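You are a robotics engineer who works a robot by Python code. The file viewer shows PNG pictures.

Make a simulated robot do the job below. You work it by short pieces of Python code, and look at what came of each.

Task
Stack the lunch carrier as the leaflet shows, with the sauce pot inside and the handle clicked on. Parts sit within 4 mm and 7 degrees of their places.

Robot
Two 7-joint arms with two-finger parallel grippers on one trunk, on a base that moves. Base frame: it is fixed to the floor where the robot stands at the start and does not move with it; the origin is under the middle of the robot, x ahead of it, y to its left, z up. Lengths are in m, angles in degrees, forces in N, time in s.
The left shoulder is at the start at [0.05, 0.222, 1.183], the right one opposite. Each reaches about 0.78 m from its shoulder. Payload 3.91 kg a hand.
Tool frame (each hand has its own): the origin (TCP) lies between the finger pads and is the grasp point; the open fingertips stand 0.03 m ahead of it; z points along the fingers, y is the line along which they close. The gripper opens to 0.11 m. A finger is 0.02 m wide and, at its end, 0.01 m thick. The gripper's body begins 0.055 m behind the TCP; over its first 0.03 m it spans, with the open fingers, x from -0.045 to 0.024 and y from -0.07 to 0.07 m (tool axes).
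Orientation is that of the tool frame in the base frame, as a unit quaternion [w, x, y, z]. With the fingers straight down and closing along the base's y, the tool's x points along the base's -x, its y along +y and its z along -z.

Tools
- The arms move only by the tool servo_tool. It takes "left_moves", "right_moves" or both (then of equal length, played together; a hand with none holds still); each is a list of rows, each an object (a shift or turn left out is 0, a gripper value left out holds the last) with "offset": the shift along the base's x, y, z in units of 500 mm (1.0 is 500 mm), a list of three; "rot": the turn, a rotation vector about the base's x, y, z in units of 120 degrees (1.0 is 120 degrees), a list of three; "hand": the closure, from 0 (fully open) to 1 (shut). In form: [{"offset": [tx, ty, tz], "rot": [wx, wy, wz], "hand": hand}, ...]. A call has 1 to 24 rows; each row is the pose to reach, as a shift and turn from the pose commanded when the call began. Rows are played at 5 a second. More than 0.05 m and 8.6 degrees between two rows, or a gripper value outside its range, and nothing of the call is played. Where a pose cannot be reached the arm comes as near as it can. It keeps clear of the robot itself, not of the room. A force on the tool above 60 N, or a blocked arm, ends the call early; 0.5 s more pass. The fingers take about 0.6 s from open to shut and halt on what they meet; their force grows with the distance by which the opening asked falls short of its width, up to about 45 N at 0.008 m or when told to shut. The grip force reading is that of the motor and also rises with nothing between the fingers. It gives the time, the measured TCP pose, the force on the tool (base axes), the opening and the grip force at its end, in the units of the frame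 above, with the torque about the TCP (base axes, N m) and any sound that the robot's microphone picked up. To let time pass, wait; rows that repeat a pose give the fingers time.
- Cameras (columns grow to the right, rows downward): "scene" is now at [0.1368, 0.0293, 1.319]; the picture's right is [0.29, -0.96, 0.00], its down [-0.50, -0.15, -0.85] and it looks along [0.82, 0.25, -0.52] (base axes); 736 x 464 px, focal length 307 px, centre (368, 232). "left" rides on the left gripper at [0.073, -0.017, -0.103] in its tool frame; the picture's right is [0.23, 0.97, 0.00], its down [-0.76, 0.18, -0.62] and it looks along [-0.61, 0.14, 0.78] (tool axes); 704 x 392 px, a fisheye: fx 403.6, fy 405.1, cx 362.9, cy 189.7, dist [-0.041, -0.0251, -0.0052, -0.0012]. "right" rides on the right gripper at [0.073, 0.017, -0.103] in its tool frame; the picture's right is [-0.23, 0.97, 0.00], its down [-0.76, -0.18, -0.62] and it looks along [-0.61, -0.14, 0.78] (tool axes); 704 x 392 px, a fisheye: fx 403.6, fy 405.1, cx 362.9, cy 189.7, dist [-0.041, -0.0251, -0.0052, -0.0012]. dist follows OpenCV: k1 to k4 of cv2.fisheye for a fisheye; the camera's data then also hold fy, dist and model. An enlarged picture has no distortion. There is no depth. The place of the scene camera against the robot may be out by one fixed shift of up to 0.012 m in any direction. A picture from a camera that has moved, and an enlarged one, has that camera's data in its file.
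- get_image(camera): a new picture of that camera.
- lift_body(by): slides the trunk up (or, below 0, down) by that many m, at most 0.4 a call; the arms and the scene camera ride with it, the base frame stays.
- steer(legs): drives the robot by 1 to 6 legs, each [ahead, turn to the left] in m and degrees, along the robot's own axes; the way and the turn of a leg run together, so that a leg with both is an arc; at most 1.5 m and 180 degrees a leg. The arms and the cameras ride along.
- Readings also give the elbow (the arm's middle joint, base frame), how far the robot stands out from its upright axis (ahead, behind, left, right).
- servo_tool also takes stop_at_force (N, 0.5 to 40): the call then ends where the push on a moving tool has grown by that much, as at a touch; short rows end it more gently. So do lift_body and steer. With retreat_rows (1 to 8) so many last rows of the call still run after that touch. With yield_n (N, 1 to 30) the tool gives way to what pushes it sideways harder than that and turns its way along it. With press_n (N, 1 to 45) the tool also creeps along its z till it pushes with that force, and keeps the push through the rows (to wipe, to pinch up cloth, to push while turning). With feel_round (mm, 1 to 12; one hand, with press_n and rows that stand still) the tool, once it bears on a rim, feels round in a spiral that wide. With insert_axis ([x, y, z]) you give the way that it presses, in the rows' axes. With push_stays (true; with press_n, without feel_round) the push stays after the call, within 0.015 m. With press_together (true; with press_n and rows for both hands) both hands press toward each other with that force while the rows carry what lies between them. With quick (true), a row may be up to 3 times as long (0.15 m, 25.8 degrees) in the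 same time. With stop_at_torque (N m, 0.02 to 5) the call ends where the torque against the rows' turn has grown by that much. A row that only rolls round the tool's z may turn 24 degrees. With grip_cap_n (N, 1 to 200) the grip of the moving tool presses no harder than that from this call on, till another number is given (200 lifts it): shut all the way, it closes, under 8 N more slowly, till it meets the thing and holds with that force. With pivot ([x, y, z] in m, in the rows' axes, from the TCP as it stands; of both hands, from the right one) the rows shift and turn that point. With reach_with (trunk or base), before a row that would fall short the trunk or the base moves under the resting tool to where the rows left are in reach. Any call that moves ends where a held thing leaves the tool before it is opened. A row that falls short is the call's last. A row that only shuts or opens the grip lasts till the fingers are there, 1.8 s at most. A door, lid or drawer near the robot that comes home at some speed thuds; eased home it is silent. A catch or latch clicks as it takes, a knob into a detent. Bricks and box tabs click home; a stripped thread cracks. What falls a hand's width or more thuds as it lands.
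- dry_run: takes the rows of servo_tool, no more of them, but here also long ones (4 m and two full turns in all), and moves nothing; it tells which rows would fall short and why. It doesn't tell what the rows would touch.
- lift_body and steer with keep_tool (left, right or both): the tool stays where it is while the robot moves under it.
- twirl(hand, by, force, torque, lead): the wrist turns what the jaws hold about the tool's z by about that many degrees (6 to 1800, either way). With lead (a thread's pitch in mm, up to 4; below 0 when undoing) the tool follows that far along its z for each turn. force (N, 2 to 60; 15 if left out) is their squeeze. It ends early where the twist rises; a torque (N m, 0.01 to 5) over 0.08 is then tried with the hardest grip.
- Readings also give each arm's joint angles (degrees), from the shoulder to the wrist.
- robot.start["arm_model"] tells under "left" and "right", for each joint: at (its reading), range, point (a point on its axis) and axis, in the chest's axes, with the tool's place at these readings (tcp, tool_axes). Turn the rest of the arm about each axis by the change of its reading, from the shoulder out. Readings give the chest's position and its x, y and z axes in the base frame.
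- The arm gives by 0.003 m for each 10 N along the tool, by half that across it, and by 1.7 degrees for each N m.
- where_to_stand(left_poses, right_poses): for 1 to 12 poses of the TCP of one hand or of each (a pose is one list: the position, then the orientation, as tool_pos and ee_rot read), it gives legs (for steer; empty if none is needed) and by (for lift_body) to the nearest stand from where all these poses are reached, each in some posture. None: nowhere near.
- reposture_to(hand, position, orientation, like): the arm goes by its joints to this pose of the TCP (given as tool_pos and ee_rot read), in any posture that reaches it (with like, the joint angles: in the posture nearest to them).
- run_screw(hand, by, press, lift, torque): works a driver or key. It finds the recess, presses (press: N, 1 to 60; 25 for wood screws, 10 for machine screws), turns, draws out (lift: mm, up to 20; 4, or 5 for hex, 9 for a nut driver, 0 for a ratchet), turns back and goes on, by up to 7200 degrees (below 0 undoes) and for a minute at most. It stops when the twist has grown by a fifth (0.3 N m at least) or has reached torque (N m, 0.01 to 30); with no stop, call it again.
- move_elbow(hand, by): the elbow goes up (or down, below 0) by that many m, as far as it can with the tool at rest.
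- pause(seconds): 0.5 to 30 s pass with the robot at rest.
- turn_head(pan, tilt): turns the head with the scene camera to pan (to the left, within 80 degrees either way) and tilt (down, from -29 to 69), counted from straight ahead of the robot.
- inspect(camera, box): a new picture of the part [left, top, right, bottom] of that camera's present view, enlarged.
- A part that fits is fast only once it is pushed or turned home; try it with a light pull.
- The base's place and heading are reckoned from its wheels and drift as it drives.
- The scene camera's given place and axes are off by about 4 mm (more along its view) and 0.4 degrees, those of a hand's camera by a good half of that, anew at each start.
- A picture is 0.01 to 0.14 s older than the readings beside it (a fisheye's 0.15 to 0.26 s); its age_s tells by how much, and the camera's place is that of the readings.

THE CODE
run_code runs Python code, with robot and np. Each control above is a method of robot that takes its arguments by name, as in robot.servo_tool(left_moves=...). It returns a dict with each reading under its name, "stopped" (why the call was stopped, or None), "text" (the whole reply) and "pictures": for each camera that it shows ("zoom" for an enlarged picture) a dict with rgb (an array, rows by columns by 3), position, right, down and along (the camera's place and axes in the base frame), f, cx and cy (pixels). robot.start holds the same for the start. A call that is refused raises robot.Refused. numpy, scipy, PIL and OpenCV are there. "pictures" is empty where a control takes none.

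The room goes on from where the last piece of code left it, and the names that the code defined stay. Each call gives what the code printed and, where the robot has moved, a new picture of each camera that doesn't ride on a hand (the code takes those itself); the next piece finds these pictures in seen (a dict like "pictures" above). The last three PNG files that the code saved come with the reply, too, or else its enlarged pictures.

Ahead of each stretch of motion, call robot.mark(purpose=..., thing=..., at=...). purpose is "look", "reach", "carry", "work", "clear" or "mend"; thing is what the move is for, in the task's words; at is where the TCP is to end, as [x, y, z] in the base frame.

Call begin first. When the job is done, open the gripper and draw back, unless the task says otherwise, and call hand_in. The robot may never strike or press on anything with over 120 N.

Request:
begin()

```text
The code runs in /workdir/runs/start0.
time: 0.0
left_tool_pos: [0.3082, 0.3733, 1.1716]
left_ee_rot: [0.001, 0.0, 1.0, 0.0]
left_ft_force: [0.1, -0.1, 0.9]
left_torque: [0.01, 0.02, -0.03]
left_width: 0.11
left_grasp_force: 0.1
left_joint angles: [10.4, 117.5, 8.9, 115.2, 123.1, -95.1, 26.4]
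left_elbow: [0.0407, 0.4864, 1.3243]
right_tool_pos: [0.3414, 0.0106, 1.2577]
right_ee_rot: [0.0, -0.001, 1.0, 0.002]
right_ft_force: [-1.0, -0.3, 0.6]
right_torque: [0.0, 0.0, 0.02]
right_width: 0.11
right_grasp_force: 0.0
right_joint angles: [117.2, 9.0, -70.5, 85.8, -62.6, 113.3, -92.7]
right_elbow: [0.3107, -0.2508, 1.3253]
trunk travel left (down, up): [-0.425, 0.057]
robot x, y, heading: [-0.0014, 0.0032, 0.1]
stands out: [0.39, 0.293, 0.557, 0.314]
chest position: [0.0002, 0.0005, 1.1835]
chest axes: [[1.0, 0.0, 0.0], [0.0, 1.0, 0.0], [0.0, 0.0, 1.0]]
head pan, tilt: [16.8, 31.4]
at 0 s; pictures: scene
```

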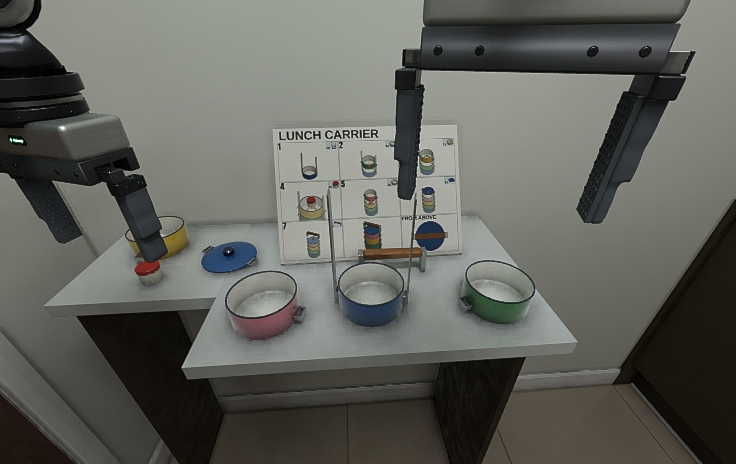

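```python
print(robot.start.keys())
print(robot.start["arm_model"])
p=robot.start["pictures"]["scene"]
print({k:v for k,v in p.items() if k!='rgb'})
r=robot.inspect(camera="scene", box=[265,115,475,270])
print(r['text'])
```

```text
dict_keys(['stopped', 'text', 'time', 'left_tool_pos', 'left_ee_rot', 'left_ft_force', 'left_torque', 'left_width', 'left_grasp_force', 'left_joint angles', 'left_elbow', 'right_tool_pos', 'right_ee_rot', 'right_ft_force', 'right_torque', 'right_width', 'right_grasp_force', 'right_joint angles', 'right_elbow', 'trunk travel left (down, up)', 'robot x, y, heading', 'stands out', 'chest position', 'chest axes', 'head pan, tilt', 'pictures', 'arm_model'])
{'left': {'at': [10.42, 117.54, 8.86, 115.15, 123.13, -95.13, 26.37], 'range': [[-66.0, 170.0], [-23.0, 147.0], [-147.0, 147.0], [2.0, 144.0], [-164.0, 164.0], [-115.0, 115.0], [-172.0, 172.0]], 'point': [[0.05, 0.1578, 0.0], [0.05, 0.2222, 0.0], [0.0425, 0.3014, 0.0406], [0.0441, 0.4847, 0.1416], [0.1329, 0.4595, 0.1608], [0.3077, 0.373, 0.1784], [0.3078, 0.373, 0.1234]], 'axis': [[0.0, -1.0, 0.0], [0.9835, 0.0, 0.1808], [0.0836, -0.8867, -0.4548], [0.3099, 0.4569, -0.8338], [-0.8928, 0.4413, -0.09], [-0.4431, -0.8965, -0.0005], [-0.0009, -0.0001, 1.0]], 'slides': [False, False, False, False, False, False, False], 'tcp': [0.3079, 0.3731, -0.0116], 'tool_axes': [[-1.0, -0.0013, -0.0009], [-0.0013, 1.0, 0.0001], [0.0009, 0.0001, -1.0]]}, 'right': {'at': [117.17, 9.01, -70.46, 85.81, -62.58, 113.29, -92.65], 'range': [[-66.0, 170.0], [-23.0, 147.0], [-147.0, 147.0], [2.0, 144.0], [-164.0, 164.0], [-115.0, 115.0], [-172.0, 172.0]], 'point': [[0.05, -0.1578, 0.0], [0.05, -0.2222, 0.0], [0.1284, -0.2362, 0.0403], [0.3111, -0.2502, 0.1415], [0.3326, -0.1702, 0.1866], [0.341, 0.0093, 0.2643], [0.341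, 0.0094, 0.2093]], 'axis': [[0.0, -1.0, 0.0], [0.4567, 0.0, -0.8896], [0.8786, -0.1567, 0.4511], [-0.477, -0.3303, 0.8145], [0.0429, 0.9169, 0.3969], [-0.9989, 0.047, -0.0006], [0.0007, 0.0017, -1.0]], 'slides': [False, False, False, False, False, False, False], 'tcp': [0.3411, 0.0097, 0.0743], 'tool_axes': [[-1.0, 0.0007, -0.0007], [0.0007, 1.0, 0.0017], [0.0007, 0.0017, -1.0]]}}
{'position': array([0.1368, 0.0293, 1.319 ]), 'right': array([ 0.2894, -0.9572,  0.    ]), 'down': array([-0.4987, -0.1508, -0.8535]), 'along': array([ 0.817,  0.247, -0.521]), 'f': 307.2, 'cx': 368.0, 'cy': 232.0, 'age_s': 0.04}
2.99 times; it has an f, cx and cy of its own
at 0 s; pictures: 002_zoom.png
```

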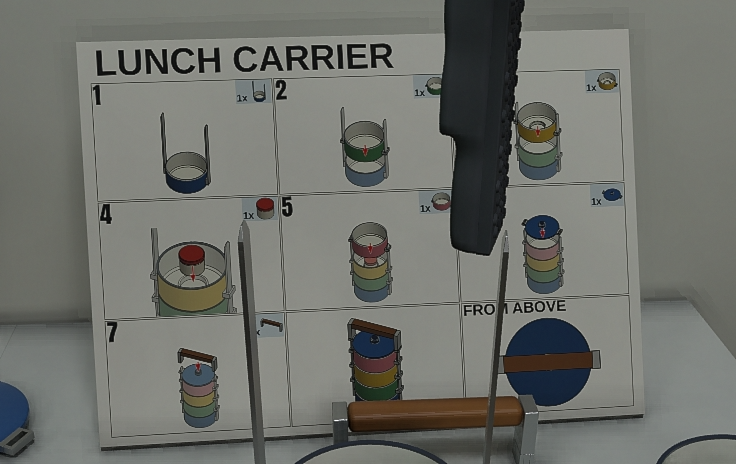

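```python
from PIL import Image
import cv2
def zoom(cam, box, name=None):
    r=robot.inspect(camera=cam, box=box)
    p=r['pictures']['zoom']
    if name: Image.fromarray(p['rgb']).save(name)
    return p
z1=zoom('scene',[275,135,375,200],'a.png')
z2=zoom('scene',[275,175,395,262],'b.png')
z3=zoom('scene',[350,135,470,262],'c.png')
```

```text
at 0 s; pictures: a.png, b.png, c.png
```

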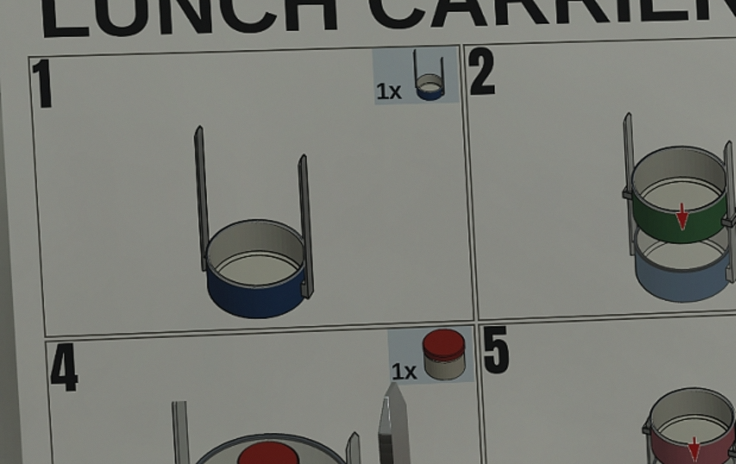

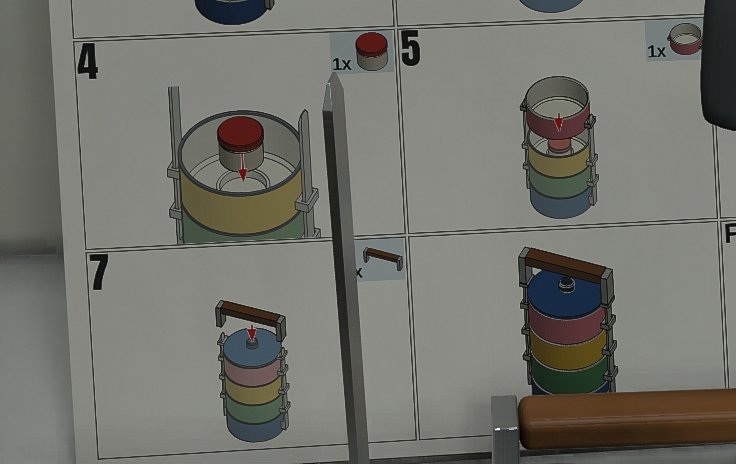

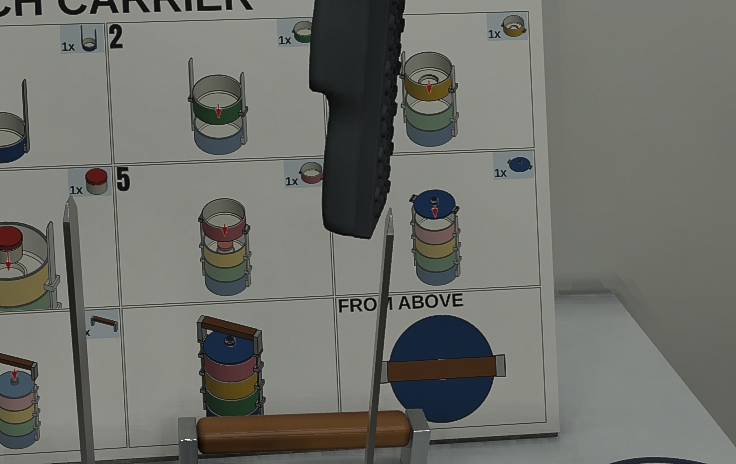

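```python
z4=zoom('scene',[310,180,450,335],'a.png')
z5=zoom('scene',[105,200,275,305],'b.png')
z6=zoom('scene',[210,255,330,345],'c.png')
```

```text
at 0 s; pictures: a.png, b.png, c.png
```

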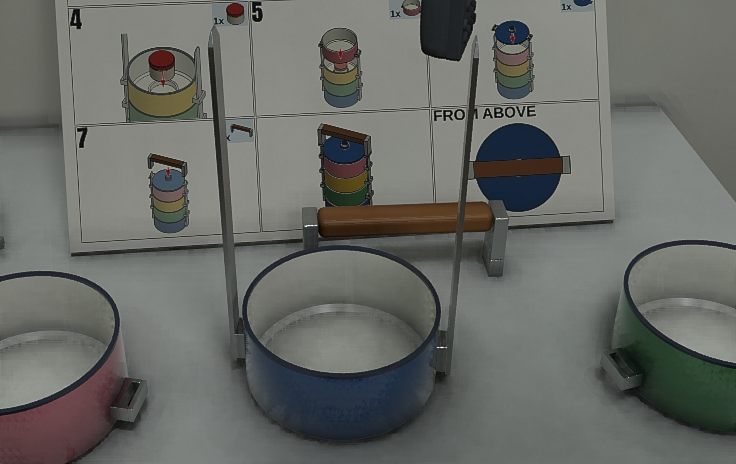

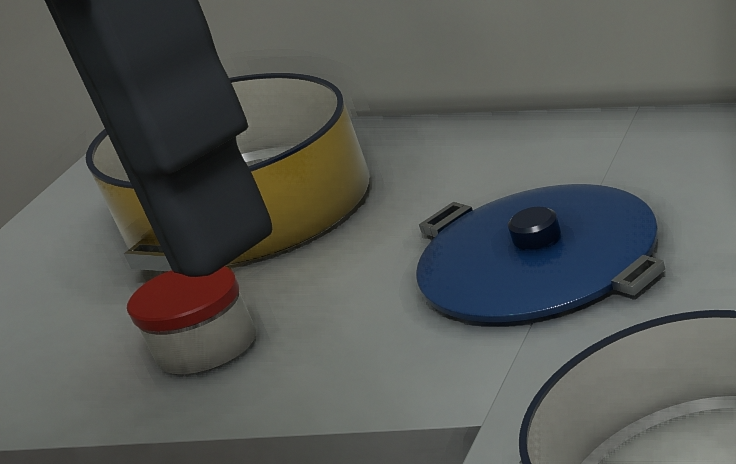

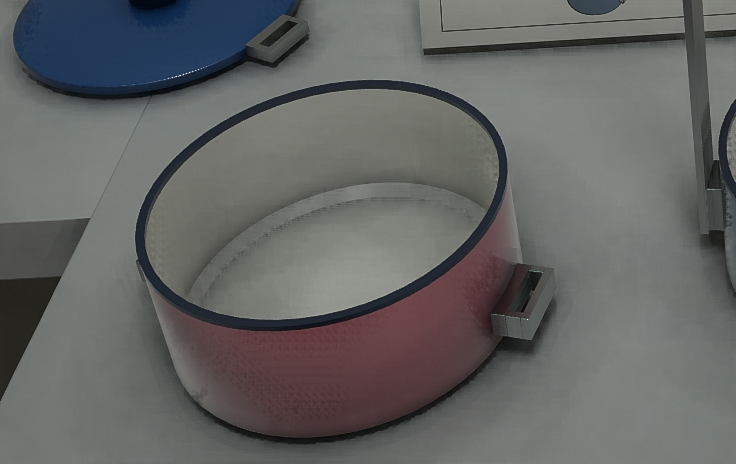

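```python
def img(cam,name=None):
    r=robot.get_image(camera=cam)
    p=r['pictures'][cam]
    if name: Image.fromarray(p['rgb']).save(name)
    return p
L0=img('left','a.png'); R0=img('right','b.png'); S0=img('scene')
for p in (L0,R0): print({k:v for k,v in p.items() if k!='rgb'})
z7=zoom('scene',[440,245,560,335],'c.png')
```

```text
{'position': array([0.2349, 0.3563, 1.2745]), 'right': array([-2.295e-01,  9.734e-01,  2.000e-04]), 'down': array([0.7614, 0.1794, 0.6229]), 'along': array([ 0.6062,  0.1431, -0.7823]), 'f': 403.6, 'cx': 362.9, 'cy': 189.7, 'fy': 405.1, 'dist': array([-0.041 , -0.0251, -0.0052, -0.0012]), 'model': 'fisheye', 'age_s': 0.177}
{'position': array([0.2675, 0.0282, 1.3611]), 'right': array([0.2282, 0.9736, 0.0021]), 'down': array([ 0.7607, -0.1797,  0.6238]), 'along': array([ 0.6077, -0.1407, -0.7816]), 'f': 403.6, 'cx': 362.9, 'cy': 189.7, 'fy': 405.1, 'dist': array([-0.041 , -0.0251, -0.0052, -0.0012]), 'model': 'fisheye', 'age_s': 0.215}
at 0 s; pictures: a.png, b.png, c.png
```

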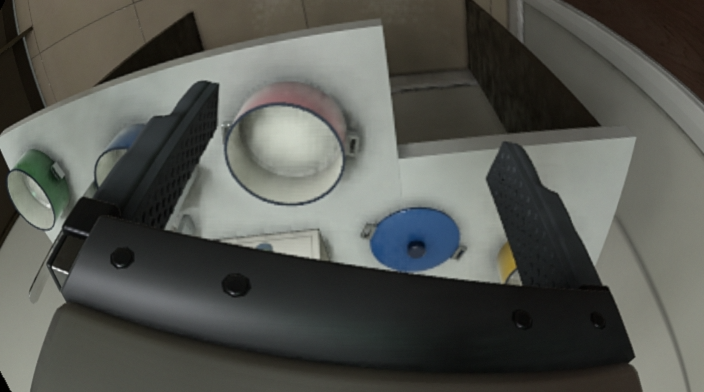

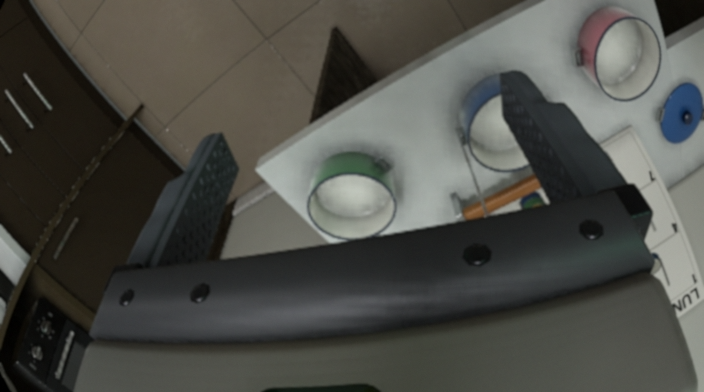

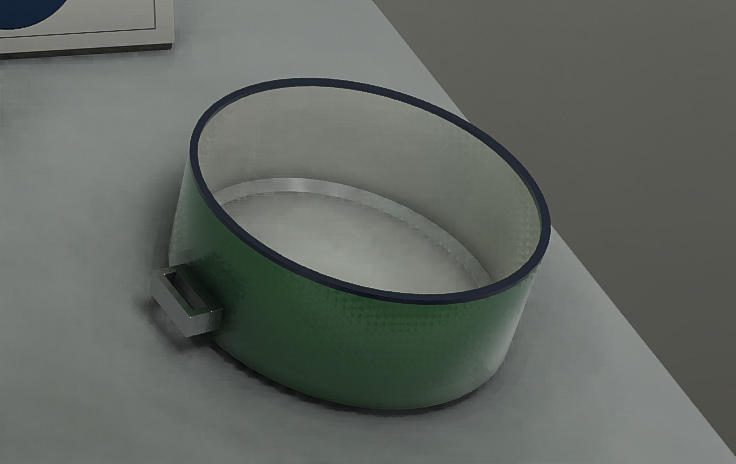

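```python
from scipy.spatial.transform import Rotation as Rot
from scipy.optimize import least_squares
np.set_printoptions(precision=4, suppress=True)
def camR(p): return np.array([p['right'],p['down'],p['along']],float)
def proj(p,X):
    X=np.atleast_2d(X); c=(X-p['position'])@camR(p).T
    if p.get('model')=='fisheye':
        r=np.hypot(c[:,0],c[:,1]); th=np.arctan2(r,c[:,2]); k=p['dist']
        td=th*(1+k[0]*th**2+k[1]*th**4+k[2]*th**6+k[3]*th**8)
        s=td/np.maximum(r,1e-9)
        return np.c_[p['cx']+p['f']*c[:,0]*s,p['cy']+p['fy']*c[:,1]*s]
    return np.c_[p['cx']+p['f']*c[:,0]/c[:,2],p['cy']+p.get('fy',p['f'])*c[:,1]/c[:,2]]
def ray(p,uv):
    u,v=uv
    if p.get('model')=='fisheye':
        a=(u-p['cx'])/p['f']; b=(v-p['cy'])/p['fy']; td=np.hypot(a,b); th=td;k=p['dist']
        for _ in range(30): th=td/(1+k[0]*th**2+k[1]*th**4+k[2]*th**6+k[3]*th**8)
        d=np.array([a/max(td,1e-9)*np.sin(th),b/max(td,1e-9)*np.sin(th),np.cos(th)])
    else: d=np.array([(u-p['cx'])/p['f'],(v-p['cy'])/p.get('fy',p['f']),1.])
    d=d@camR(p); return d/np.linalg.norm(d)
def onz(p,uv,z):
    d=ray(p,uv); o=np.array(p['position']); return o+d*(z-o[2])/d[2]
def tri(*obs):
    A=np.zeros((3,3));b=np.zeros(3)
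    for p,uv in obs:
        d=ray(p,uv);M=np.eye(3)-np.outer(d,d);A+=M;b+=M@p['position']
    X=np.linalg.solve(A,b)
    return X,[float(np.linalg.norm(np.cross(X-p['position'],ray(p,uv)))) for p,uv in obs]
print(tri((S0,(183,367)),(L0,(381,19))))
print(tri((S0,(577,342)),(R0,(257,163)),(L0,(1,133))))
print(tri((S0,(46,305)),(L0,(635,137))))
print(tri((S0,(228,250)),(L0,(416,250)),(R0,(688,117))))
zl1=zoom('left',[205,70,385,220],'a.png')
zl2=zoom('left',[350,190,530,290],'b.png')
zr1=zoom('right',[290,135,440,250],'c.png')
print({k:v for k,v in zl1.items() if k!='rgb'})
print({k:v for k,v in z4.items() if k!='rgb'})
```

```text
(array([0.3327, 0.3937, 0.889 ]), [0.0072284700199745575, 0.007228470019974808])
(array([ 0.5599, -0.2009,  0.8868]), [0.01088072606058557, 0.007156773431256939, 0.004786623779047954])
(array([0.3714, 0.7706, 0.8786]), [0.00632109309864751, 0.0063210930986474755])
(array([0.5916, 0.5084, 0.9185]), [0.008054321894940864, 0.002934466618336914, 0.006136793215728516])
{'position': array([0.2349, 0.3563, 1.2745]), 'right': array([-0.2295,  0.9734,  0.0002]), 'down': array([0.7614, 0.1794, 0.6229]), 'along': array([ 0.6062,  0.1431, -0.7823]), 'f': 1440.3, 'cx': 622.2, 'cy': 529.5, 'age_s': 0.177}
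{'position': array([0.1368, 0.0293, 1.319 ]), 'right': array([ 0.2894, -0.9572,  0.    ]), 'down': array([-0.4987, -0.1508, -0.8535]), 'along': array([ 0.817,  0.247, -0.521]), 'f': 919.5, 'cx': 332.1, 'cy': 155.7, 'age_s': 0.04}
at 0 s; pictures: a.png, b.png, c.png
```

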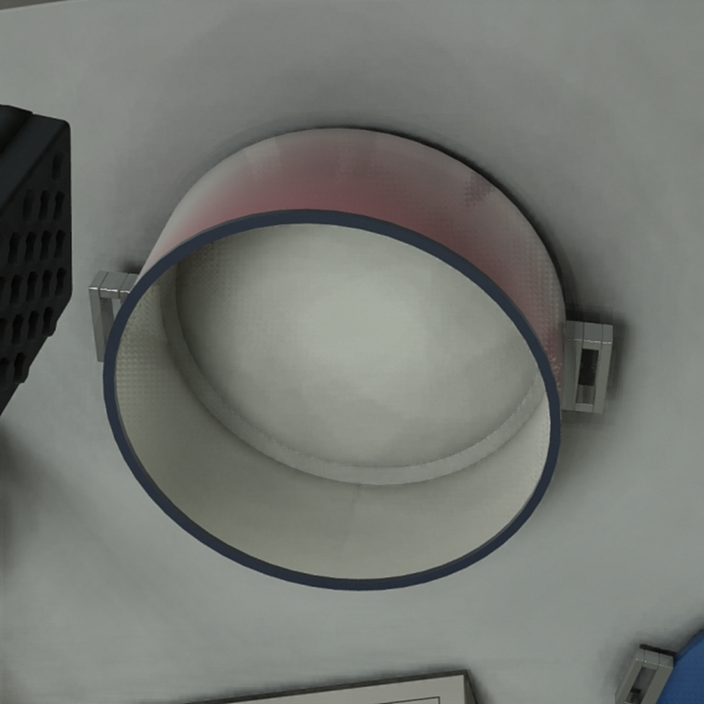

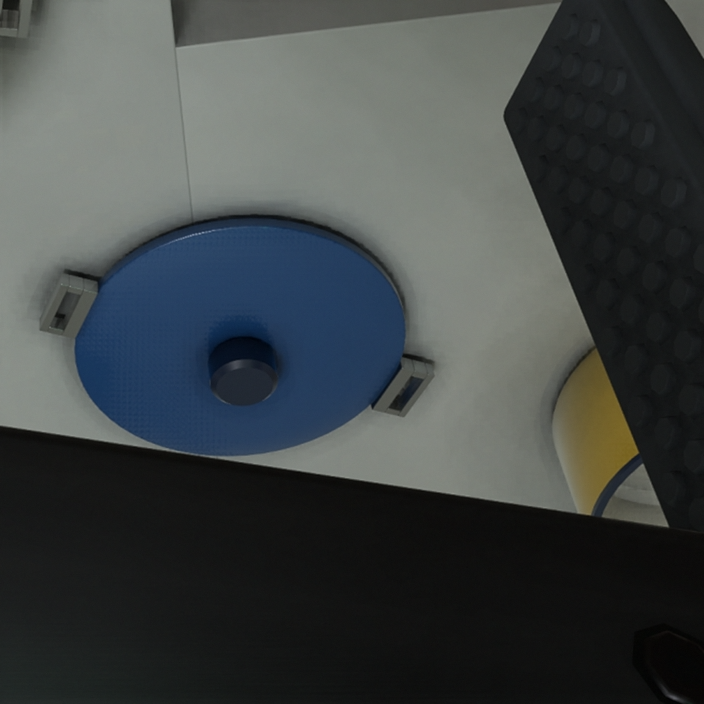

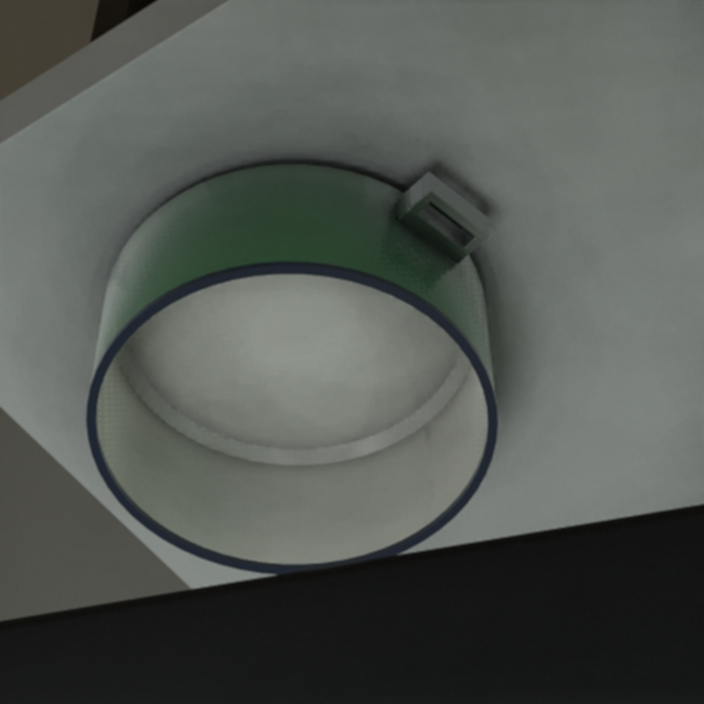

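```python
zr2=zoom('right',[440,60,570,230],'a.png')
zr3=zoom('right',[560,0,704,150],'b.png')
zl3=zoom('left',[0,110,170,310],'c.png')
```

```text
at 0 s; pictures: a.png, b.png, c.png
```

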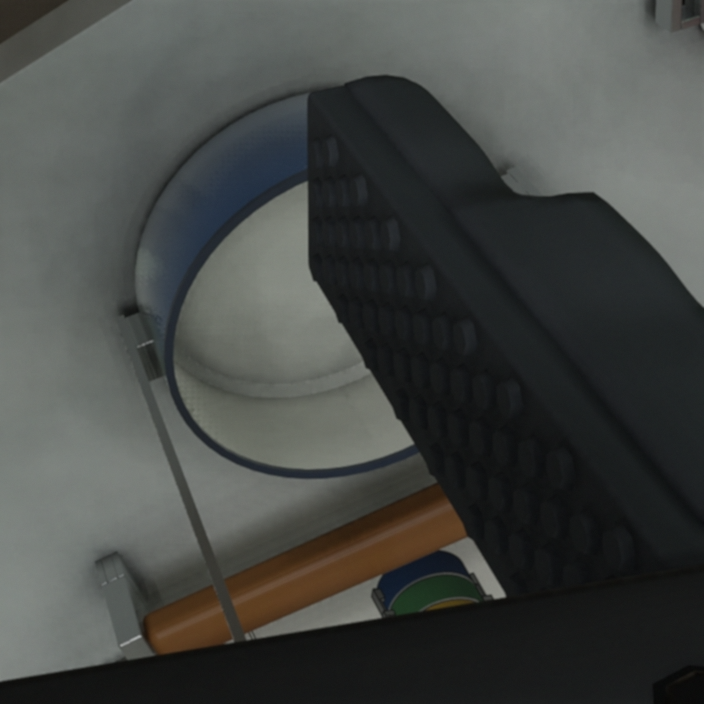

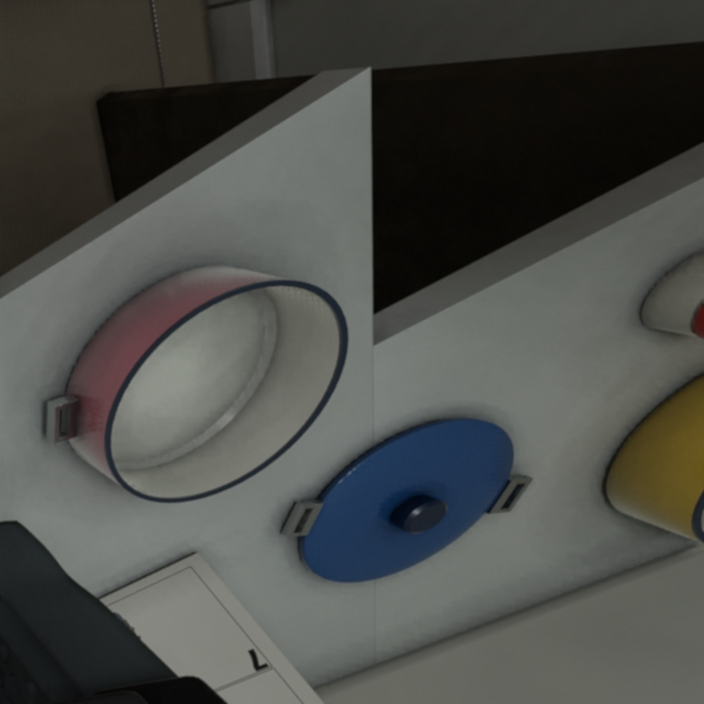

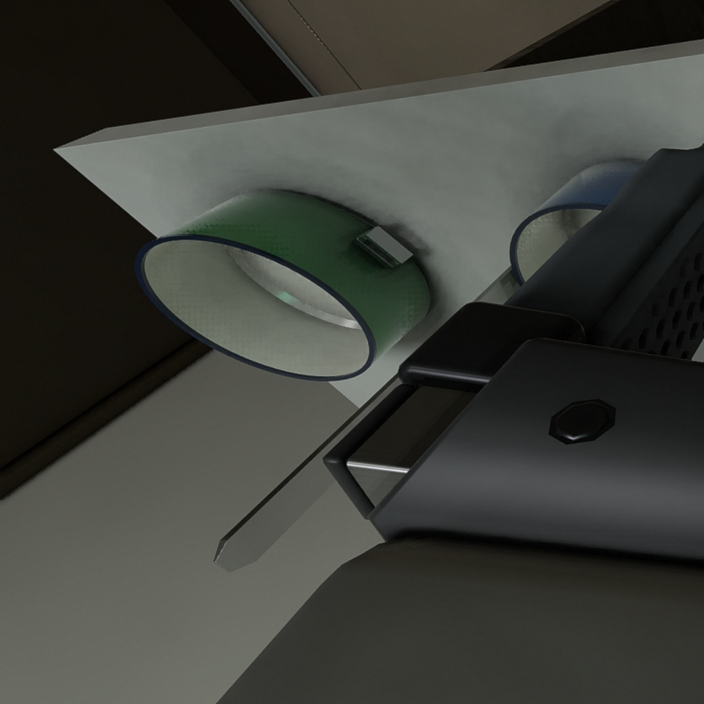

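```python
from scipy.ndimage import map_coordinates, gaussian_filter
def ridge(p, pts, half=10, arc=None, n=120, it=2):
    g=gaussian_filter(p['rgb'].astype(float)[...,:2].mean(2),0.8)
    pts=np.array(pts,np.float32)
    for k in range(it):
        (cx,cy),(a,b),an=cv2.fitEllipse(pts.astype(np.float32)); an=np.radians(an)
        t=np.linspace(0,2*np.pi,n,endpoint=False)
        Rm=np.array([[np.cos(an),-np.sin(an)],[np.sin(an),np.cos(an)]])
        P=np.c_[a/2*np.cos(t),b/2*np.sin(t)]@Rm.T+[cx,cy]
        N=np.c_[b*np.cos(t),a*np.sin(t)]@Rm.T; N/=np.linalg.norm(N,axis=1)[:,None]
        out=[]
        s=np.arange(-half,half+.01,.25)
        for q,nn in zip(P,N):
            if arc is not None and not arc(q): continue
            xy=q+s[:,None]*nn
            if xy.min()<1 or xy[:,0].max()>g.shape[1]-2 or xy[:,1].max()>g.shape[0]-2: continue
            v=map_coordinates(g,[xy[:,1],xy[:,0]],order=1)
            i=v.argmin(); 
            if i==0 or i==len(v)-1: continue
            l=v[:i].max(); r=v[i:].max()
            if min(l,r)-v[i]<10: continue
            tl=(l+v[i])/2; tr=(r+v[i])/2
            a_=i
            while a_>0 and v[a_]<tl: a_-=1
            b_=i
            while b_<len(v)-1 and v[b_]<tr: b_+=1
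            out.append(q+nn*(s[a_]+s[b_])/2)
        pts=np.array(out)
    return pts
def draw(p,ptsl,name,scale=1):
    im=np.ascontiguousarray(p['rgb'].copy())
    if scale!=1: im=cv2.resize(im,None,fx=scale,fy=scale,interpolation=cv2.INTER_CUBIC)
    cols=[(255,0,0),(0,255,0),(255,255,0),(0,255,255),(255,0,255)]
    for i,pts in enumerate(ptsl):
        for q in np.atleast_2d(pts):
            if np.all(np.isfinite(q)) and abs(q).max()<1e4:
                cv2.circle(im,(int(round((q[0]+.5)*scale-.5)),int(round((q[1]+.5)*scale-.5))),1,cols[i%5],-1)
    if name: Image.fromarray(im).save(name)
    return im
obs=[]
obs.append(('pink','S',z6,ridge(z6,[(141,240),(370,85),(503,165),(265,325),(200,152),(420,275),(165,295)],half=14)))
obs.append(('green','S',z7,ridge(z7,[(195,150),(310,82),(546,225),(425,298),(260,247),(470,127)],half=14)))
obs.append(('blue','S',z4,ridge(z4,[(245,312),(342,247),(439,312),(342,376),(275,357),(410,265)],half=8)))
obs.append(('yellow','S',z5,ridge(z5,[(90,160),(280,76),(339,105),(260,164),(125,183),(100,137),(240,78),(310,138)],half=8,arc=lambda q:(q[0]>255 or (q[0]<100) or (q[0]<122 and q[1]>165)))))
obs.append(('pink','L',zl1,ridge(zl1,[(110,375),(310,216),(555,425),(360,585),(480,277),(180,505)],half=16)))
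obs.append(('green','R',zr1,ridge(zr1,[(92,415),(290,268),(492,420),(290,570),(430,311),(150,527)],half=14,arc=lambda q:q[1]<545)))
obs.append(('blue','R',zr2,ridge(zr2,[(170,355),(300,178),(215,240),(310,474),(405,454),(205,438)],half=14,arc=lambda q:(q[0]<295 or (q[1]>440 and q[0]<400)))))
obs.append(('pink','R',zr3,ridge(zr3,[(108,445),(285,283),(345,340),(170,500),(170,332),(285,448)],half=8)))
obs.append(('green','L',zl3,ridge(zl3,[(140,263),(190,238),(372,348),(325,379),(290,269),(215,345)],half=8)))
ims=[cv2.resize(draw(o[2],[o[3]],None),(480,400)) for o in obs]
Image.fromarray(np.vstack([np.hstack(ims[i:i+3]) for i in (0,3,6)])).save('a.png')
print([len(o[3]) for o in obs])
```

```text
[120, 120, 108, 69, 116, 97, 44, 120, 87]
at 0 s; pictures: a.png
```

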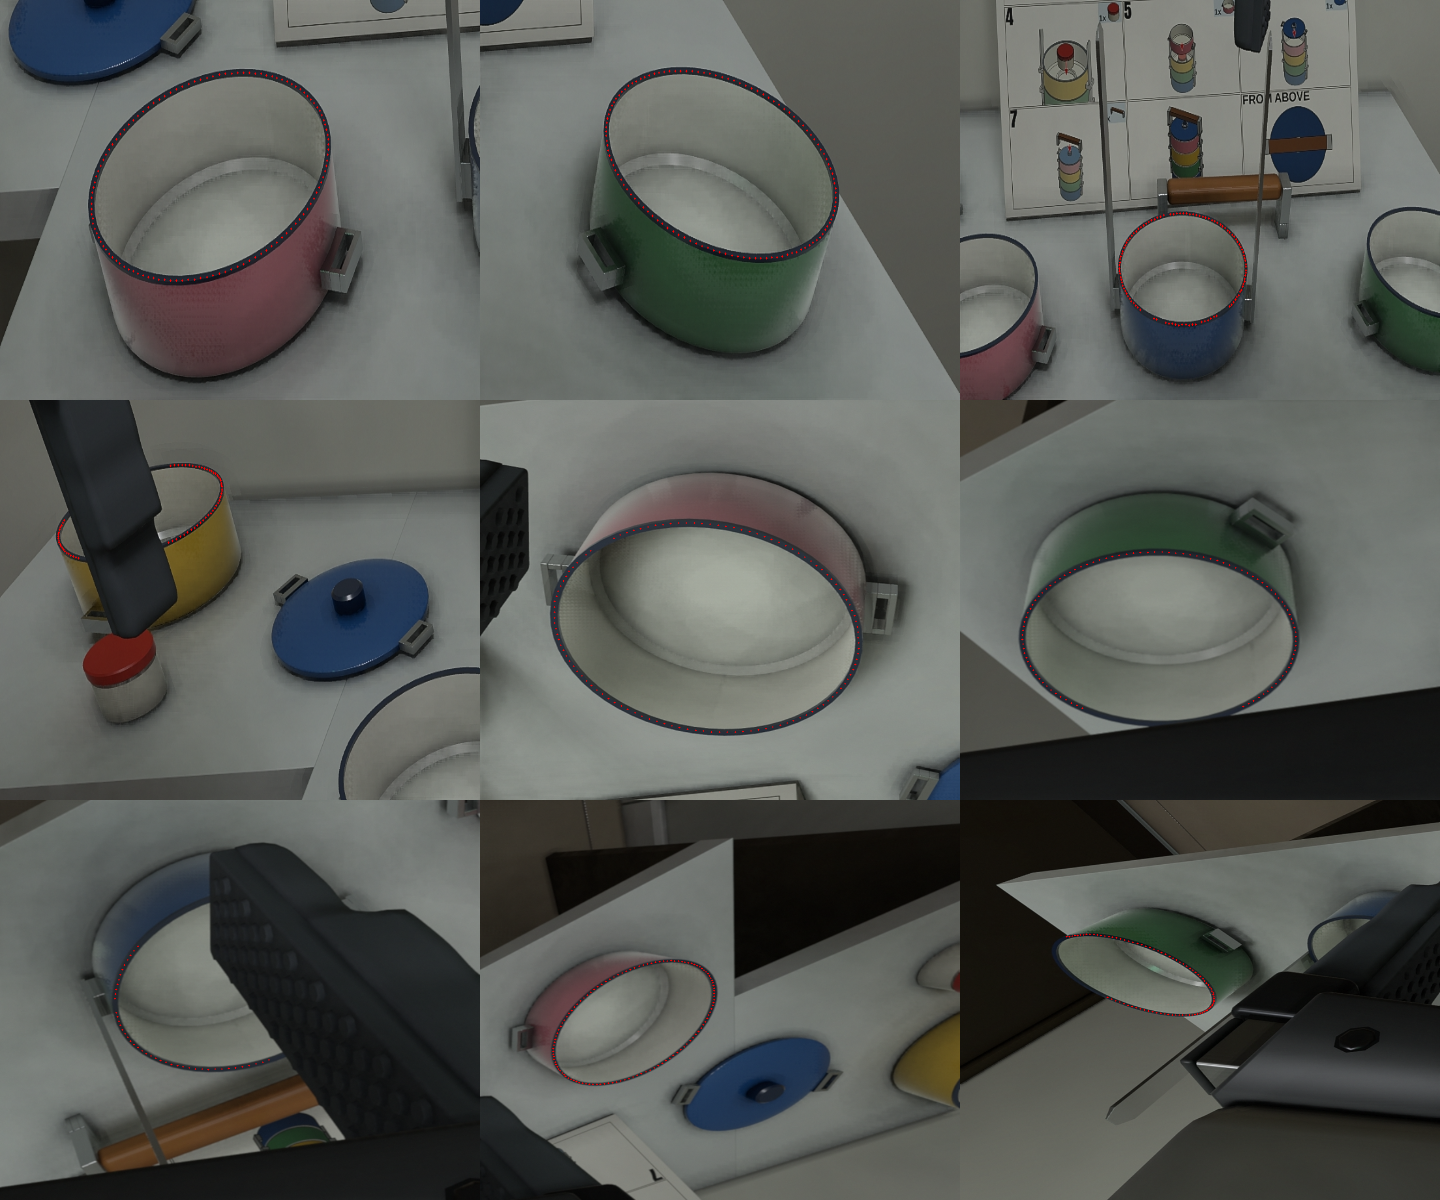

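```python
CAL={'S':np.zeros(6),'L':np.zeros(6),'R':np.zeros(6)}
def cor(p,c):
    if isinstance(c,str): c=CAL[c]
    q=dict(p); R=camR(p)
    q['position']=np.array(p['position'])+c[:3]@R
    R2=Rot.from_rotvec(c[3:]).as_matrix()@R
    q['right'],q['down'],q['along']=R2
    return q
def rays(p,uv):
    uv=np.atleast_2d(uv).astype(float)
    if p.get('model')=='fisheye': return np.array([ray(p,q) for q in uv])
    d=np.c_[(uv[:,0]-p['cx'])/p['f'],(uv[:,1]-p['cy'])/p['f'],np.ones(len(uv))]@camR(p)
    return d/np.linalg.norm(d,axis=1)[:,None]
def circ(c,r,n=120,R=None):
    t=np.linspace(0,2*np.pi,n,endpoint=False)
    P=np.c_[r*np.cos(t),r*np.sin(t),0*t]
    if R is not None: P=P@R.T
    return P+c
def circ_res(p,uv,c,r,nrm=np.array([0,0,1.])):
    # signed angular distance (rad) of image points to a 3-D circle
    d=rays(p,uv); o=p['position']
    X=o+d*(((c-o)@nrm)/(d@nrm))[:,None]
    v=X-c; rr=np.linalg.norm(v,axis=1); u=v/rr[:,None]
    Q=c+u*r; T=np.cross(nrm,u)
    N=np.cross(T,Q-o); N/=np.linalg.norm(N,axis=1)[:,None]
    return (N*d).sum(1)
names=['pink','green','blue','yellow']
ptobs=[[('S',z6,(553,268)),('L',zl1,(106,362))]][:0]
ptobs=[[('L',zl3,(53,150)),('R',R0,(257,163)),('S',S0,(577,342))],
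       [('R',zr3,(371,68)),('S',S0,(182.5,367)),('L',L0,(381,24))],
       [('R',zr3,(373,345)),('S',z5,(482,426)),('L',zl2,(176,47))],
       [('R',zr3,(426,516)),('S',z5,(532.5,219)),('L',zl2,(243.5,382))]]
def unpack(x):
    cal={'S':x[0:6],'L':x[6:12],'R':x[12:18]}
    C={n:np.array([x[18+2*i],x[19+2*i],x[26]]) for i,n in enumerate(names)}
    return cal,C,x[27],x[28:].reshape(-1,3)
def res(x):
    cal,C,r,P=unpack(x); out=[]
    for n,c,p,uv in obs:
        out.append(circ_res(cor(p,cal[c]),uv,C[n],r)/0.0005/np.sqrt(len(uv)/8))
    for X,o in zip(P,ptobs):
        for c,p,uv in o:
            out.append((proj(cor(p,cal[c]),X)[0]-uv)/(1.5))
    out.append(cal['S']/np.r_[[.007]*3,[np.radians(.3)]*3])
    for c in 'LR': out.append(cal[c]/np.r_[[.0016,.0016,.0025],[np.radians(.2)]*3])
    return np.concatenate(out)
x0=np.r_[np.zeros(18),.44,.32,.58,-.08,.52,.14,.55,.7,.95,.065,.56,-.2,.885,.33,.39,.885,.46,.45,.885,.59,.5,.91]
s=least_squares(res,x0,loss='soft_l1',x_scale=0.001)
cal,C,r,P=unpack(s.x)
print(s.cost,{k:(v[:3]*1000,np.degrees(v[3:])) for k,v in cal.items()},C,r,P,sep='\n')
for n,c,p,uv in obs: print(n,c,np.abs(circ_res(cor(p,cal[c]),uv,C[n],r)).mean()*p['f'])
for X,o in zip(P,ptobs): print([proj(cor(p,cal[c]),X)[0]-uv for c,p,uv in o])
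CAL.update(cal)
print(np.sqrt(np.diag(np.linalg.inv(s.jac.T@s.jac)))[18:28])
```

```text
14.010419676649079
{'S': (array([-8.4239, -2.6205, -5.4871]), array([ 0.0872,  0.0929, -0.0222])), 'L': (array([-0.2472, -2.192 ,  0.7422]), array([ 0.099 ,  0.1297, -0.0308])), 'R': (array([ 0.4232,  1.7897, -0.1916]), array([ 0.0671, -0.0204, -0.0159]))}
{'pink': array([0.4613, 0.3301, 0.9551]), 'green': array([ 0.6158, -0.0669,  0.9551]), 'blue': array([0.5423, 0.1561, 0.9551]), 'yellow': array([0.5798, 0.6951, 0.9551])}
0.058545031236786754
[[ 0.5568 -0.1951  0.9026]
 [ 0.3291  0.3948  0.9026]
 [ 0.4729  0.4526  0.8996]
 [ 0.5891  0.5097  0.9246]]
pink S 0.17571809969420457
green S 0.16816345357624377
blue S 0.18812494122839524
yellow S 0.13457083506100526
pink L 0.25810999950512714
green R 0.3090521624279479
blue R 0.1917062309212371
pink R 0.08707735352654859
green L 0.09333653586849544
[array([ 0.0614, -0.9779]), array([-0.2829,  7.0607]), array([-0.7282, -0.6641])]
[array([-0.4003, -0.6279]), array([-0.522 , -0.2905]), array([-0.0972,  2.6904])]
[array([-0.3895,  0.3423]), array([-0.6115, -0.1877]), array([-0.0715, -0.1234])]
[array([-0.3729, -0.0207]), array([-0.764 ,  0.7409]), array([-0.2049,  0.6649])]
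[0.0031 0.0017 0.0041 0.0026 0.0036 0.0014 0.0041 0.0043 0.0034 0.0005]
at 0 s; pictures: none, as the robot has not moved
```

```python
za=zoom('scene',[305,178,355,212],'a.png')
zb=zoom('scene',[395,180,445,214],'b.png')
zc=zoom('scene',[325,238,435,330],'c.png')
```

```text
at 0 s; pictures: a.png, b.png, c.png
```

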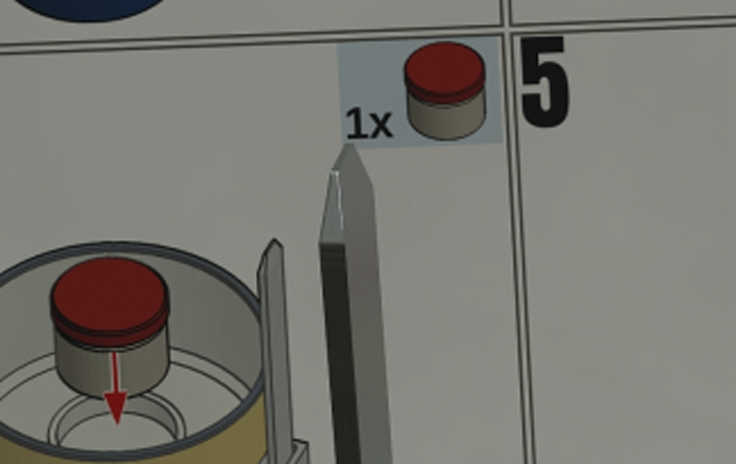

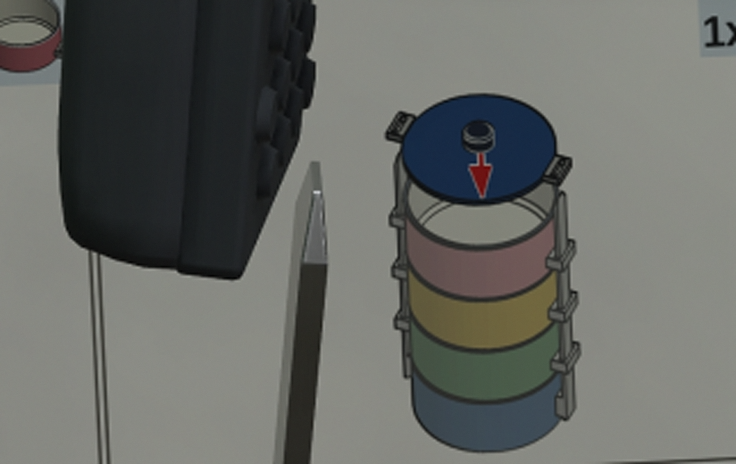

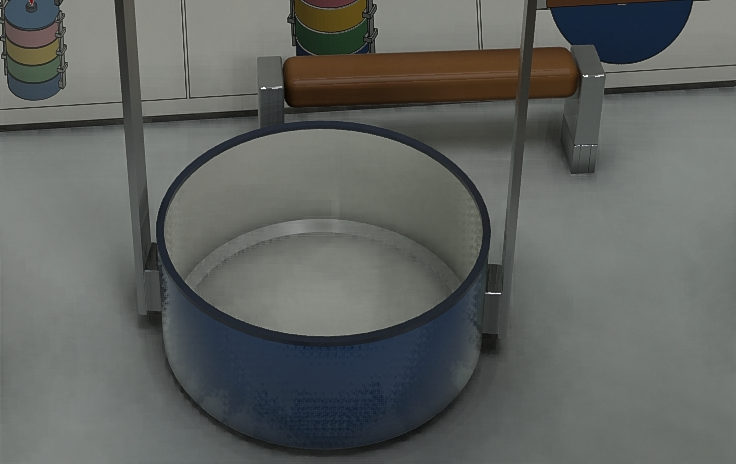

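```python
zl4=zoom('left',[15,265,65,315],'a.png')
S=lambda p:cor(p,'S'); Lc=lambda p:cor(p,'L'); Rc=lambda p:cor(p,'R')
X,e=tri((S(zb),(317,176)),(Lc(zl3),(218,567))); print(X,e)
zt=X[2]
tl=onz(S(za),(343,157),zt); tr=onz(S(zb),(317,176),zt)
print(tl,tr,(tl+tr)/2,np.linalg.norm(tl-tr),np.degrees(np.arctan2(*(tl-tr)[[1,0]])))
for z in (1.13,1.14,1.15,1.16):
    a=onz(S(za),(343,157),z); b=onz(S(zb),(317,176),z); print(z,(a+b)/2,np.linalg.norm(a-b))
zd=zoom('scene',[280,295,320,335],'b.png')
ze=zoom('scene',[448,285,488,325],'c.png')
```

```text
[0.5549 0.0901 1.1347] [0.00015374226626668872, 0.00015374226626692946]
[0.5283 0.2207 1.1347] [0.5545 0.09   1.1347] [0.5414 0.1554 1.1347] 0.1333061610991042 101.35492427897613
1.13 [0.5515 0.1583 1.13  ] 0.13658363100231963
1.14 [0.5299 0.152  1.14  ] 0.1295466989356863
1.15 [0.5082 0.1457 1.15  ] 0.12250976686905296
1.16 [0.4865 0.1395 1.16  ] 0.11547283480241964
at 0 s; pictures: a.png, b.png, c.png
```

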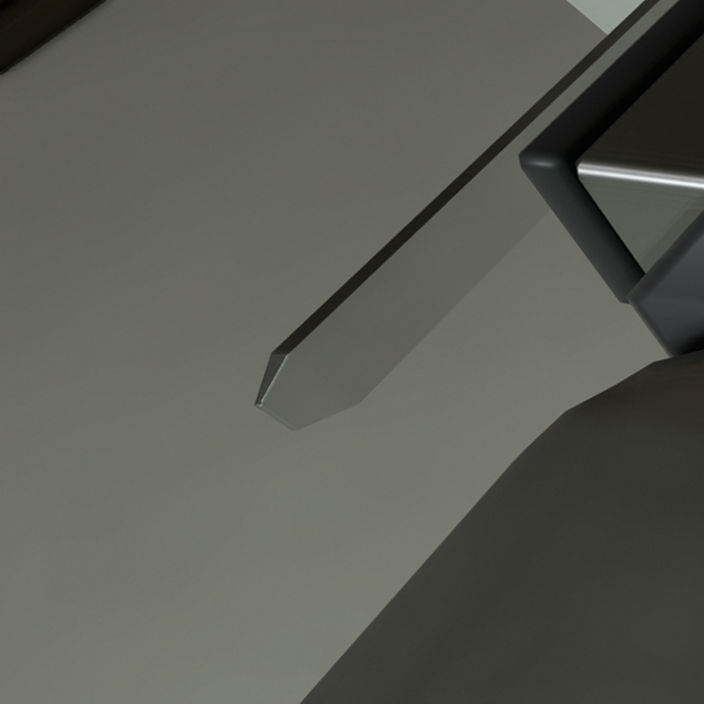

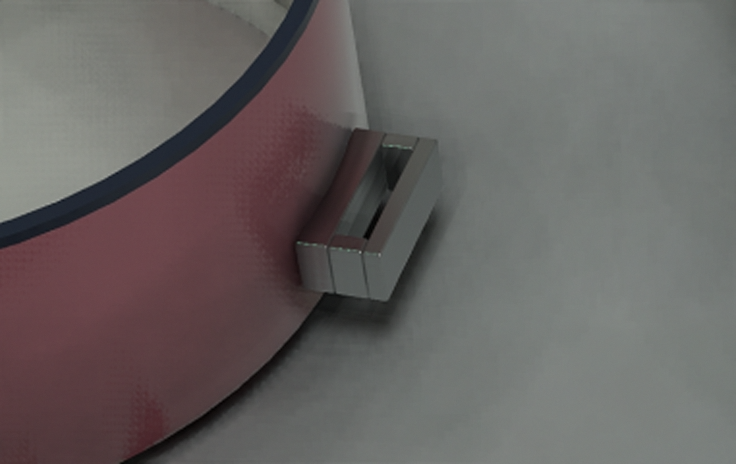

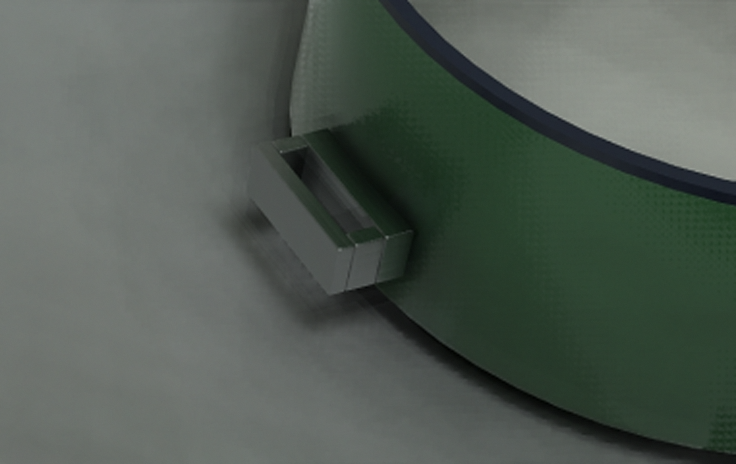

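```python
def pol(X,c): 
    v=X[:2]-c[:2]; return round(float(np.linalg.norm(v))*1000,1), round(float(np.degrees(np.arctan2(v[1],v[0]))),1)
for z in (0.915,0.92,0.925,0.93):
    P=[onz(S(zd),q,z) for q in [(298,241),(381,252),(439,139),(354,128)]]
    sl=[onz(S(zd),q,z) for q in [(332,236),(366,238),(414,148),(384,146)]]
    print(z,'pink R lug',[pol(x,C['pink']) for x in P],pol(np.mean(sl,0),C['pink']),np.linalg.norm(P[1]-P[2]),np.linalg.norm(P[0]-P[1]),np.linalg.norm(sl[0]-sl[1]),np.linalg.norm(sl[1]-sl[2]))
    P=[onz(Lc(zl1),q,z) for q in [(613,342),(603,413),(591,377)]]
    print('   pink L lug',[pol(x,C['pink']) for x in P])
    P=[onz(S(ze),q,z) for q in [(412,231),(342,250),(256,148),(329,128)]]
    sl=[onz(S(ze),q,z) for q in [(376,228),(347,235),(278,154),(308,148)]]
    print('   green',[pol(x,C['green']) for x in P],pol(np.mean(sl,0),C['green']),np.degrees(np.arctan2(*(P[2]-P[1])[[1,0]])))
    P=[onz(Rc(zr1),q,z) for q in [(447,225)]]
    print('   greenR',[pol(x,C['green']) for x in P])
zf=zoom('scene',[195,235,265,280],'a.png')
zg=zoom('scene',[120,235,180,290],'b.png')
zh=zoom('scene',[350,238,435,280],'c.png')
```

```text
0.915 pink R lug [(56.4, -89.8), (69.5, -88.5), (72.0, -69.1), (58.5, -65.8)] (64.0, -78.5) 0.02392776457072309 0.013231730608277743 0.005275682063161876 0.019123324410139326
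   pink L lug [(73.7, 102.5), (75.1, 83.4), (68.4, 92.4)]
   green [(54.4, 131.3), (67.2, 130.2), (69.6, 110.1), (56.4, 106.1)] (62.1, 119.5) 35.83172303189821
   greenR [(63.7, 121.0)]
0.92 pink R lug [(59.4, -93.7), (72.3, -91.7), (73.2, -73.0), (59.6, -70.7)] (66.1, -82.6) 0.023635317342120377 0.013070011241030976 0.005211202216170689 0.0188895974688329
   pink L lug [(73.8, 104.9), (74.1, 85.8), (68.0, 95.1)]
   green [(58.7, 134.9), (71.3, 133.2), (72.2, 114.1), (58.8, 111.3)] (65.5, 123.5) 35.831723031898136
   greenR [(66.0, 123.4)]
0.925 pink R lug [(62.7, -97.2), (75.2, -94.8), (74.7, -76.9), (61.1, -75.5)] (68.5, -86.3) 0.023342870113517777 0.012908291873784141 0.00514672236917961 0.01865587052752648
   pink L lug [(74.0, 107.2), (73.2, 88.4), (67.8, 97.8)]
   green [(63.2, 137.9), (75.5, 135.9), (75.1, 117.9), (61.7, 116.1)] (69.2, 127.0) 35.83172303189808
   greenR [(68.4, 125.6)]
0.93 pink R lug [(66.1, -100.4), (78.4, -97.5), (76.6, -80.5), (63.1, -80.0)] (71.2, -89.9) 0.023050422884915055 0.01274657250653736 0.005082242522188398 0.01842214358622017
   pink L lug [(74.3, 109.5), (72.5, 91.0), (67.7, 100.5)]
   green [(67.8, 140.5), (79.9, 138.2), (78.3, 121.4), (64.9, 120.4)] (73.2, 130.2) 35.831723031898015
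   greenR [(70.8, 127.7)]
at 0 s; pictures: a.png, b.png, c.png
```

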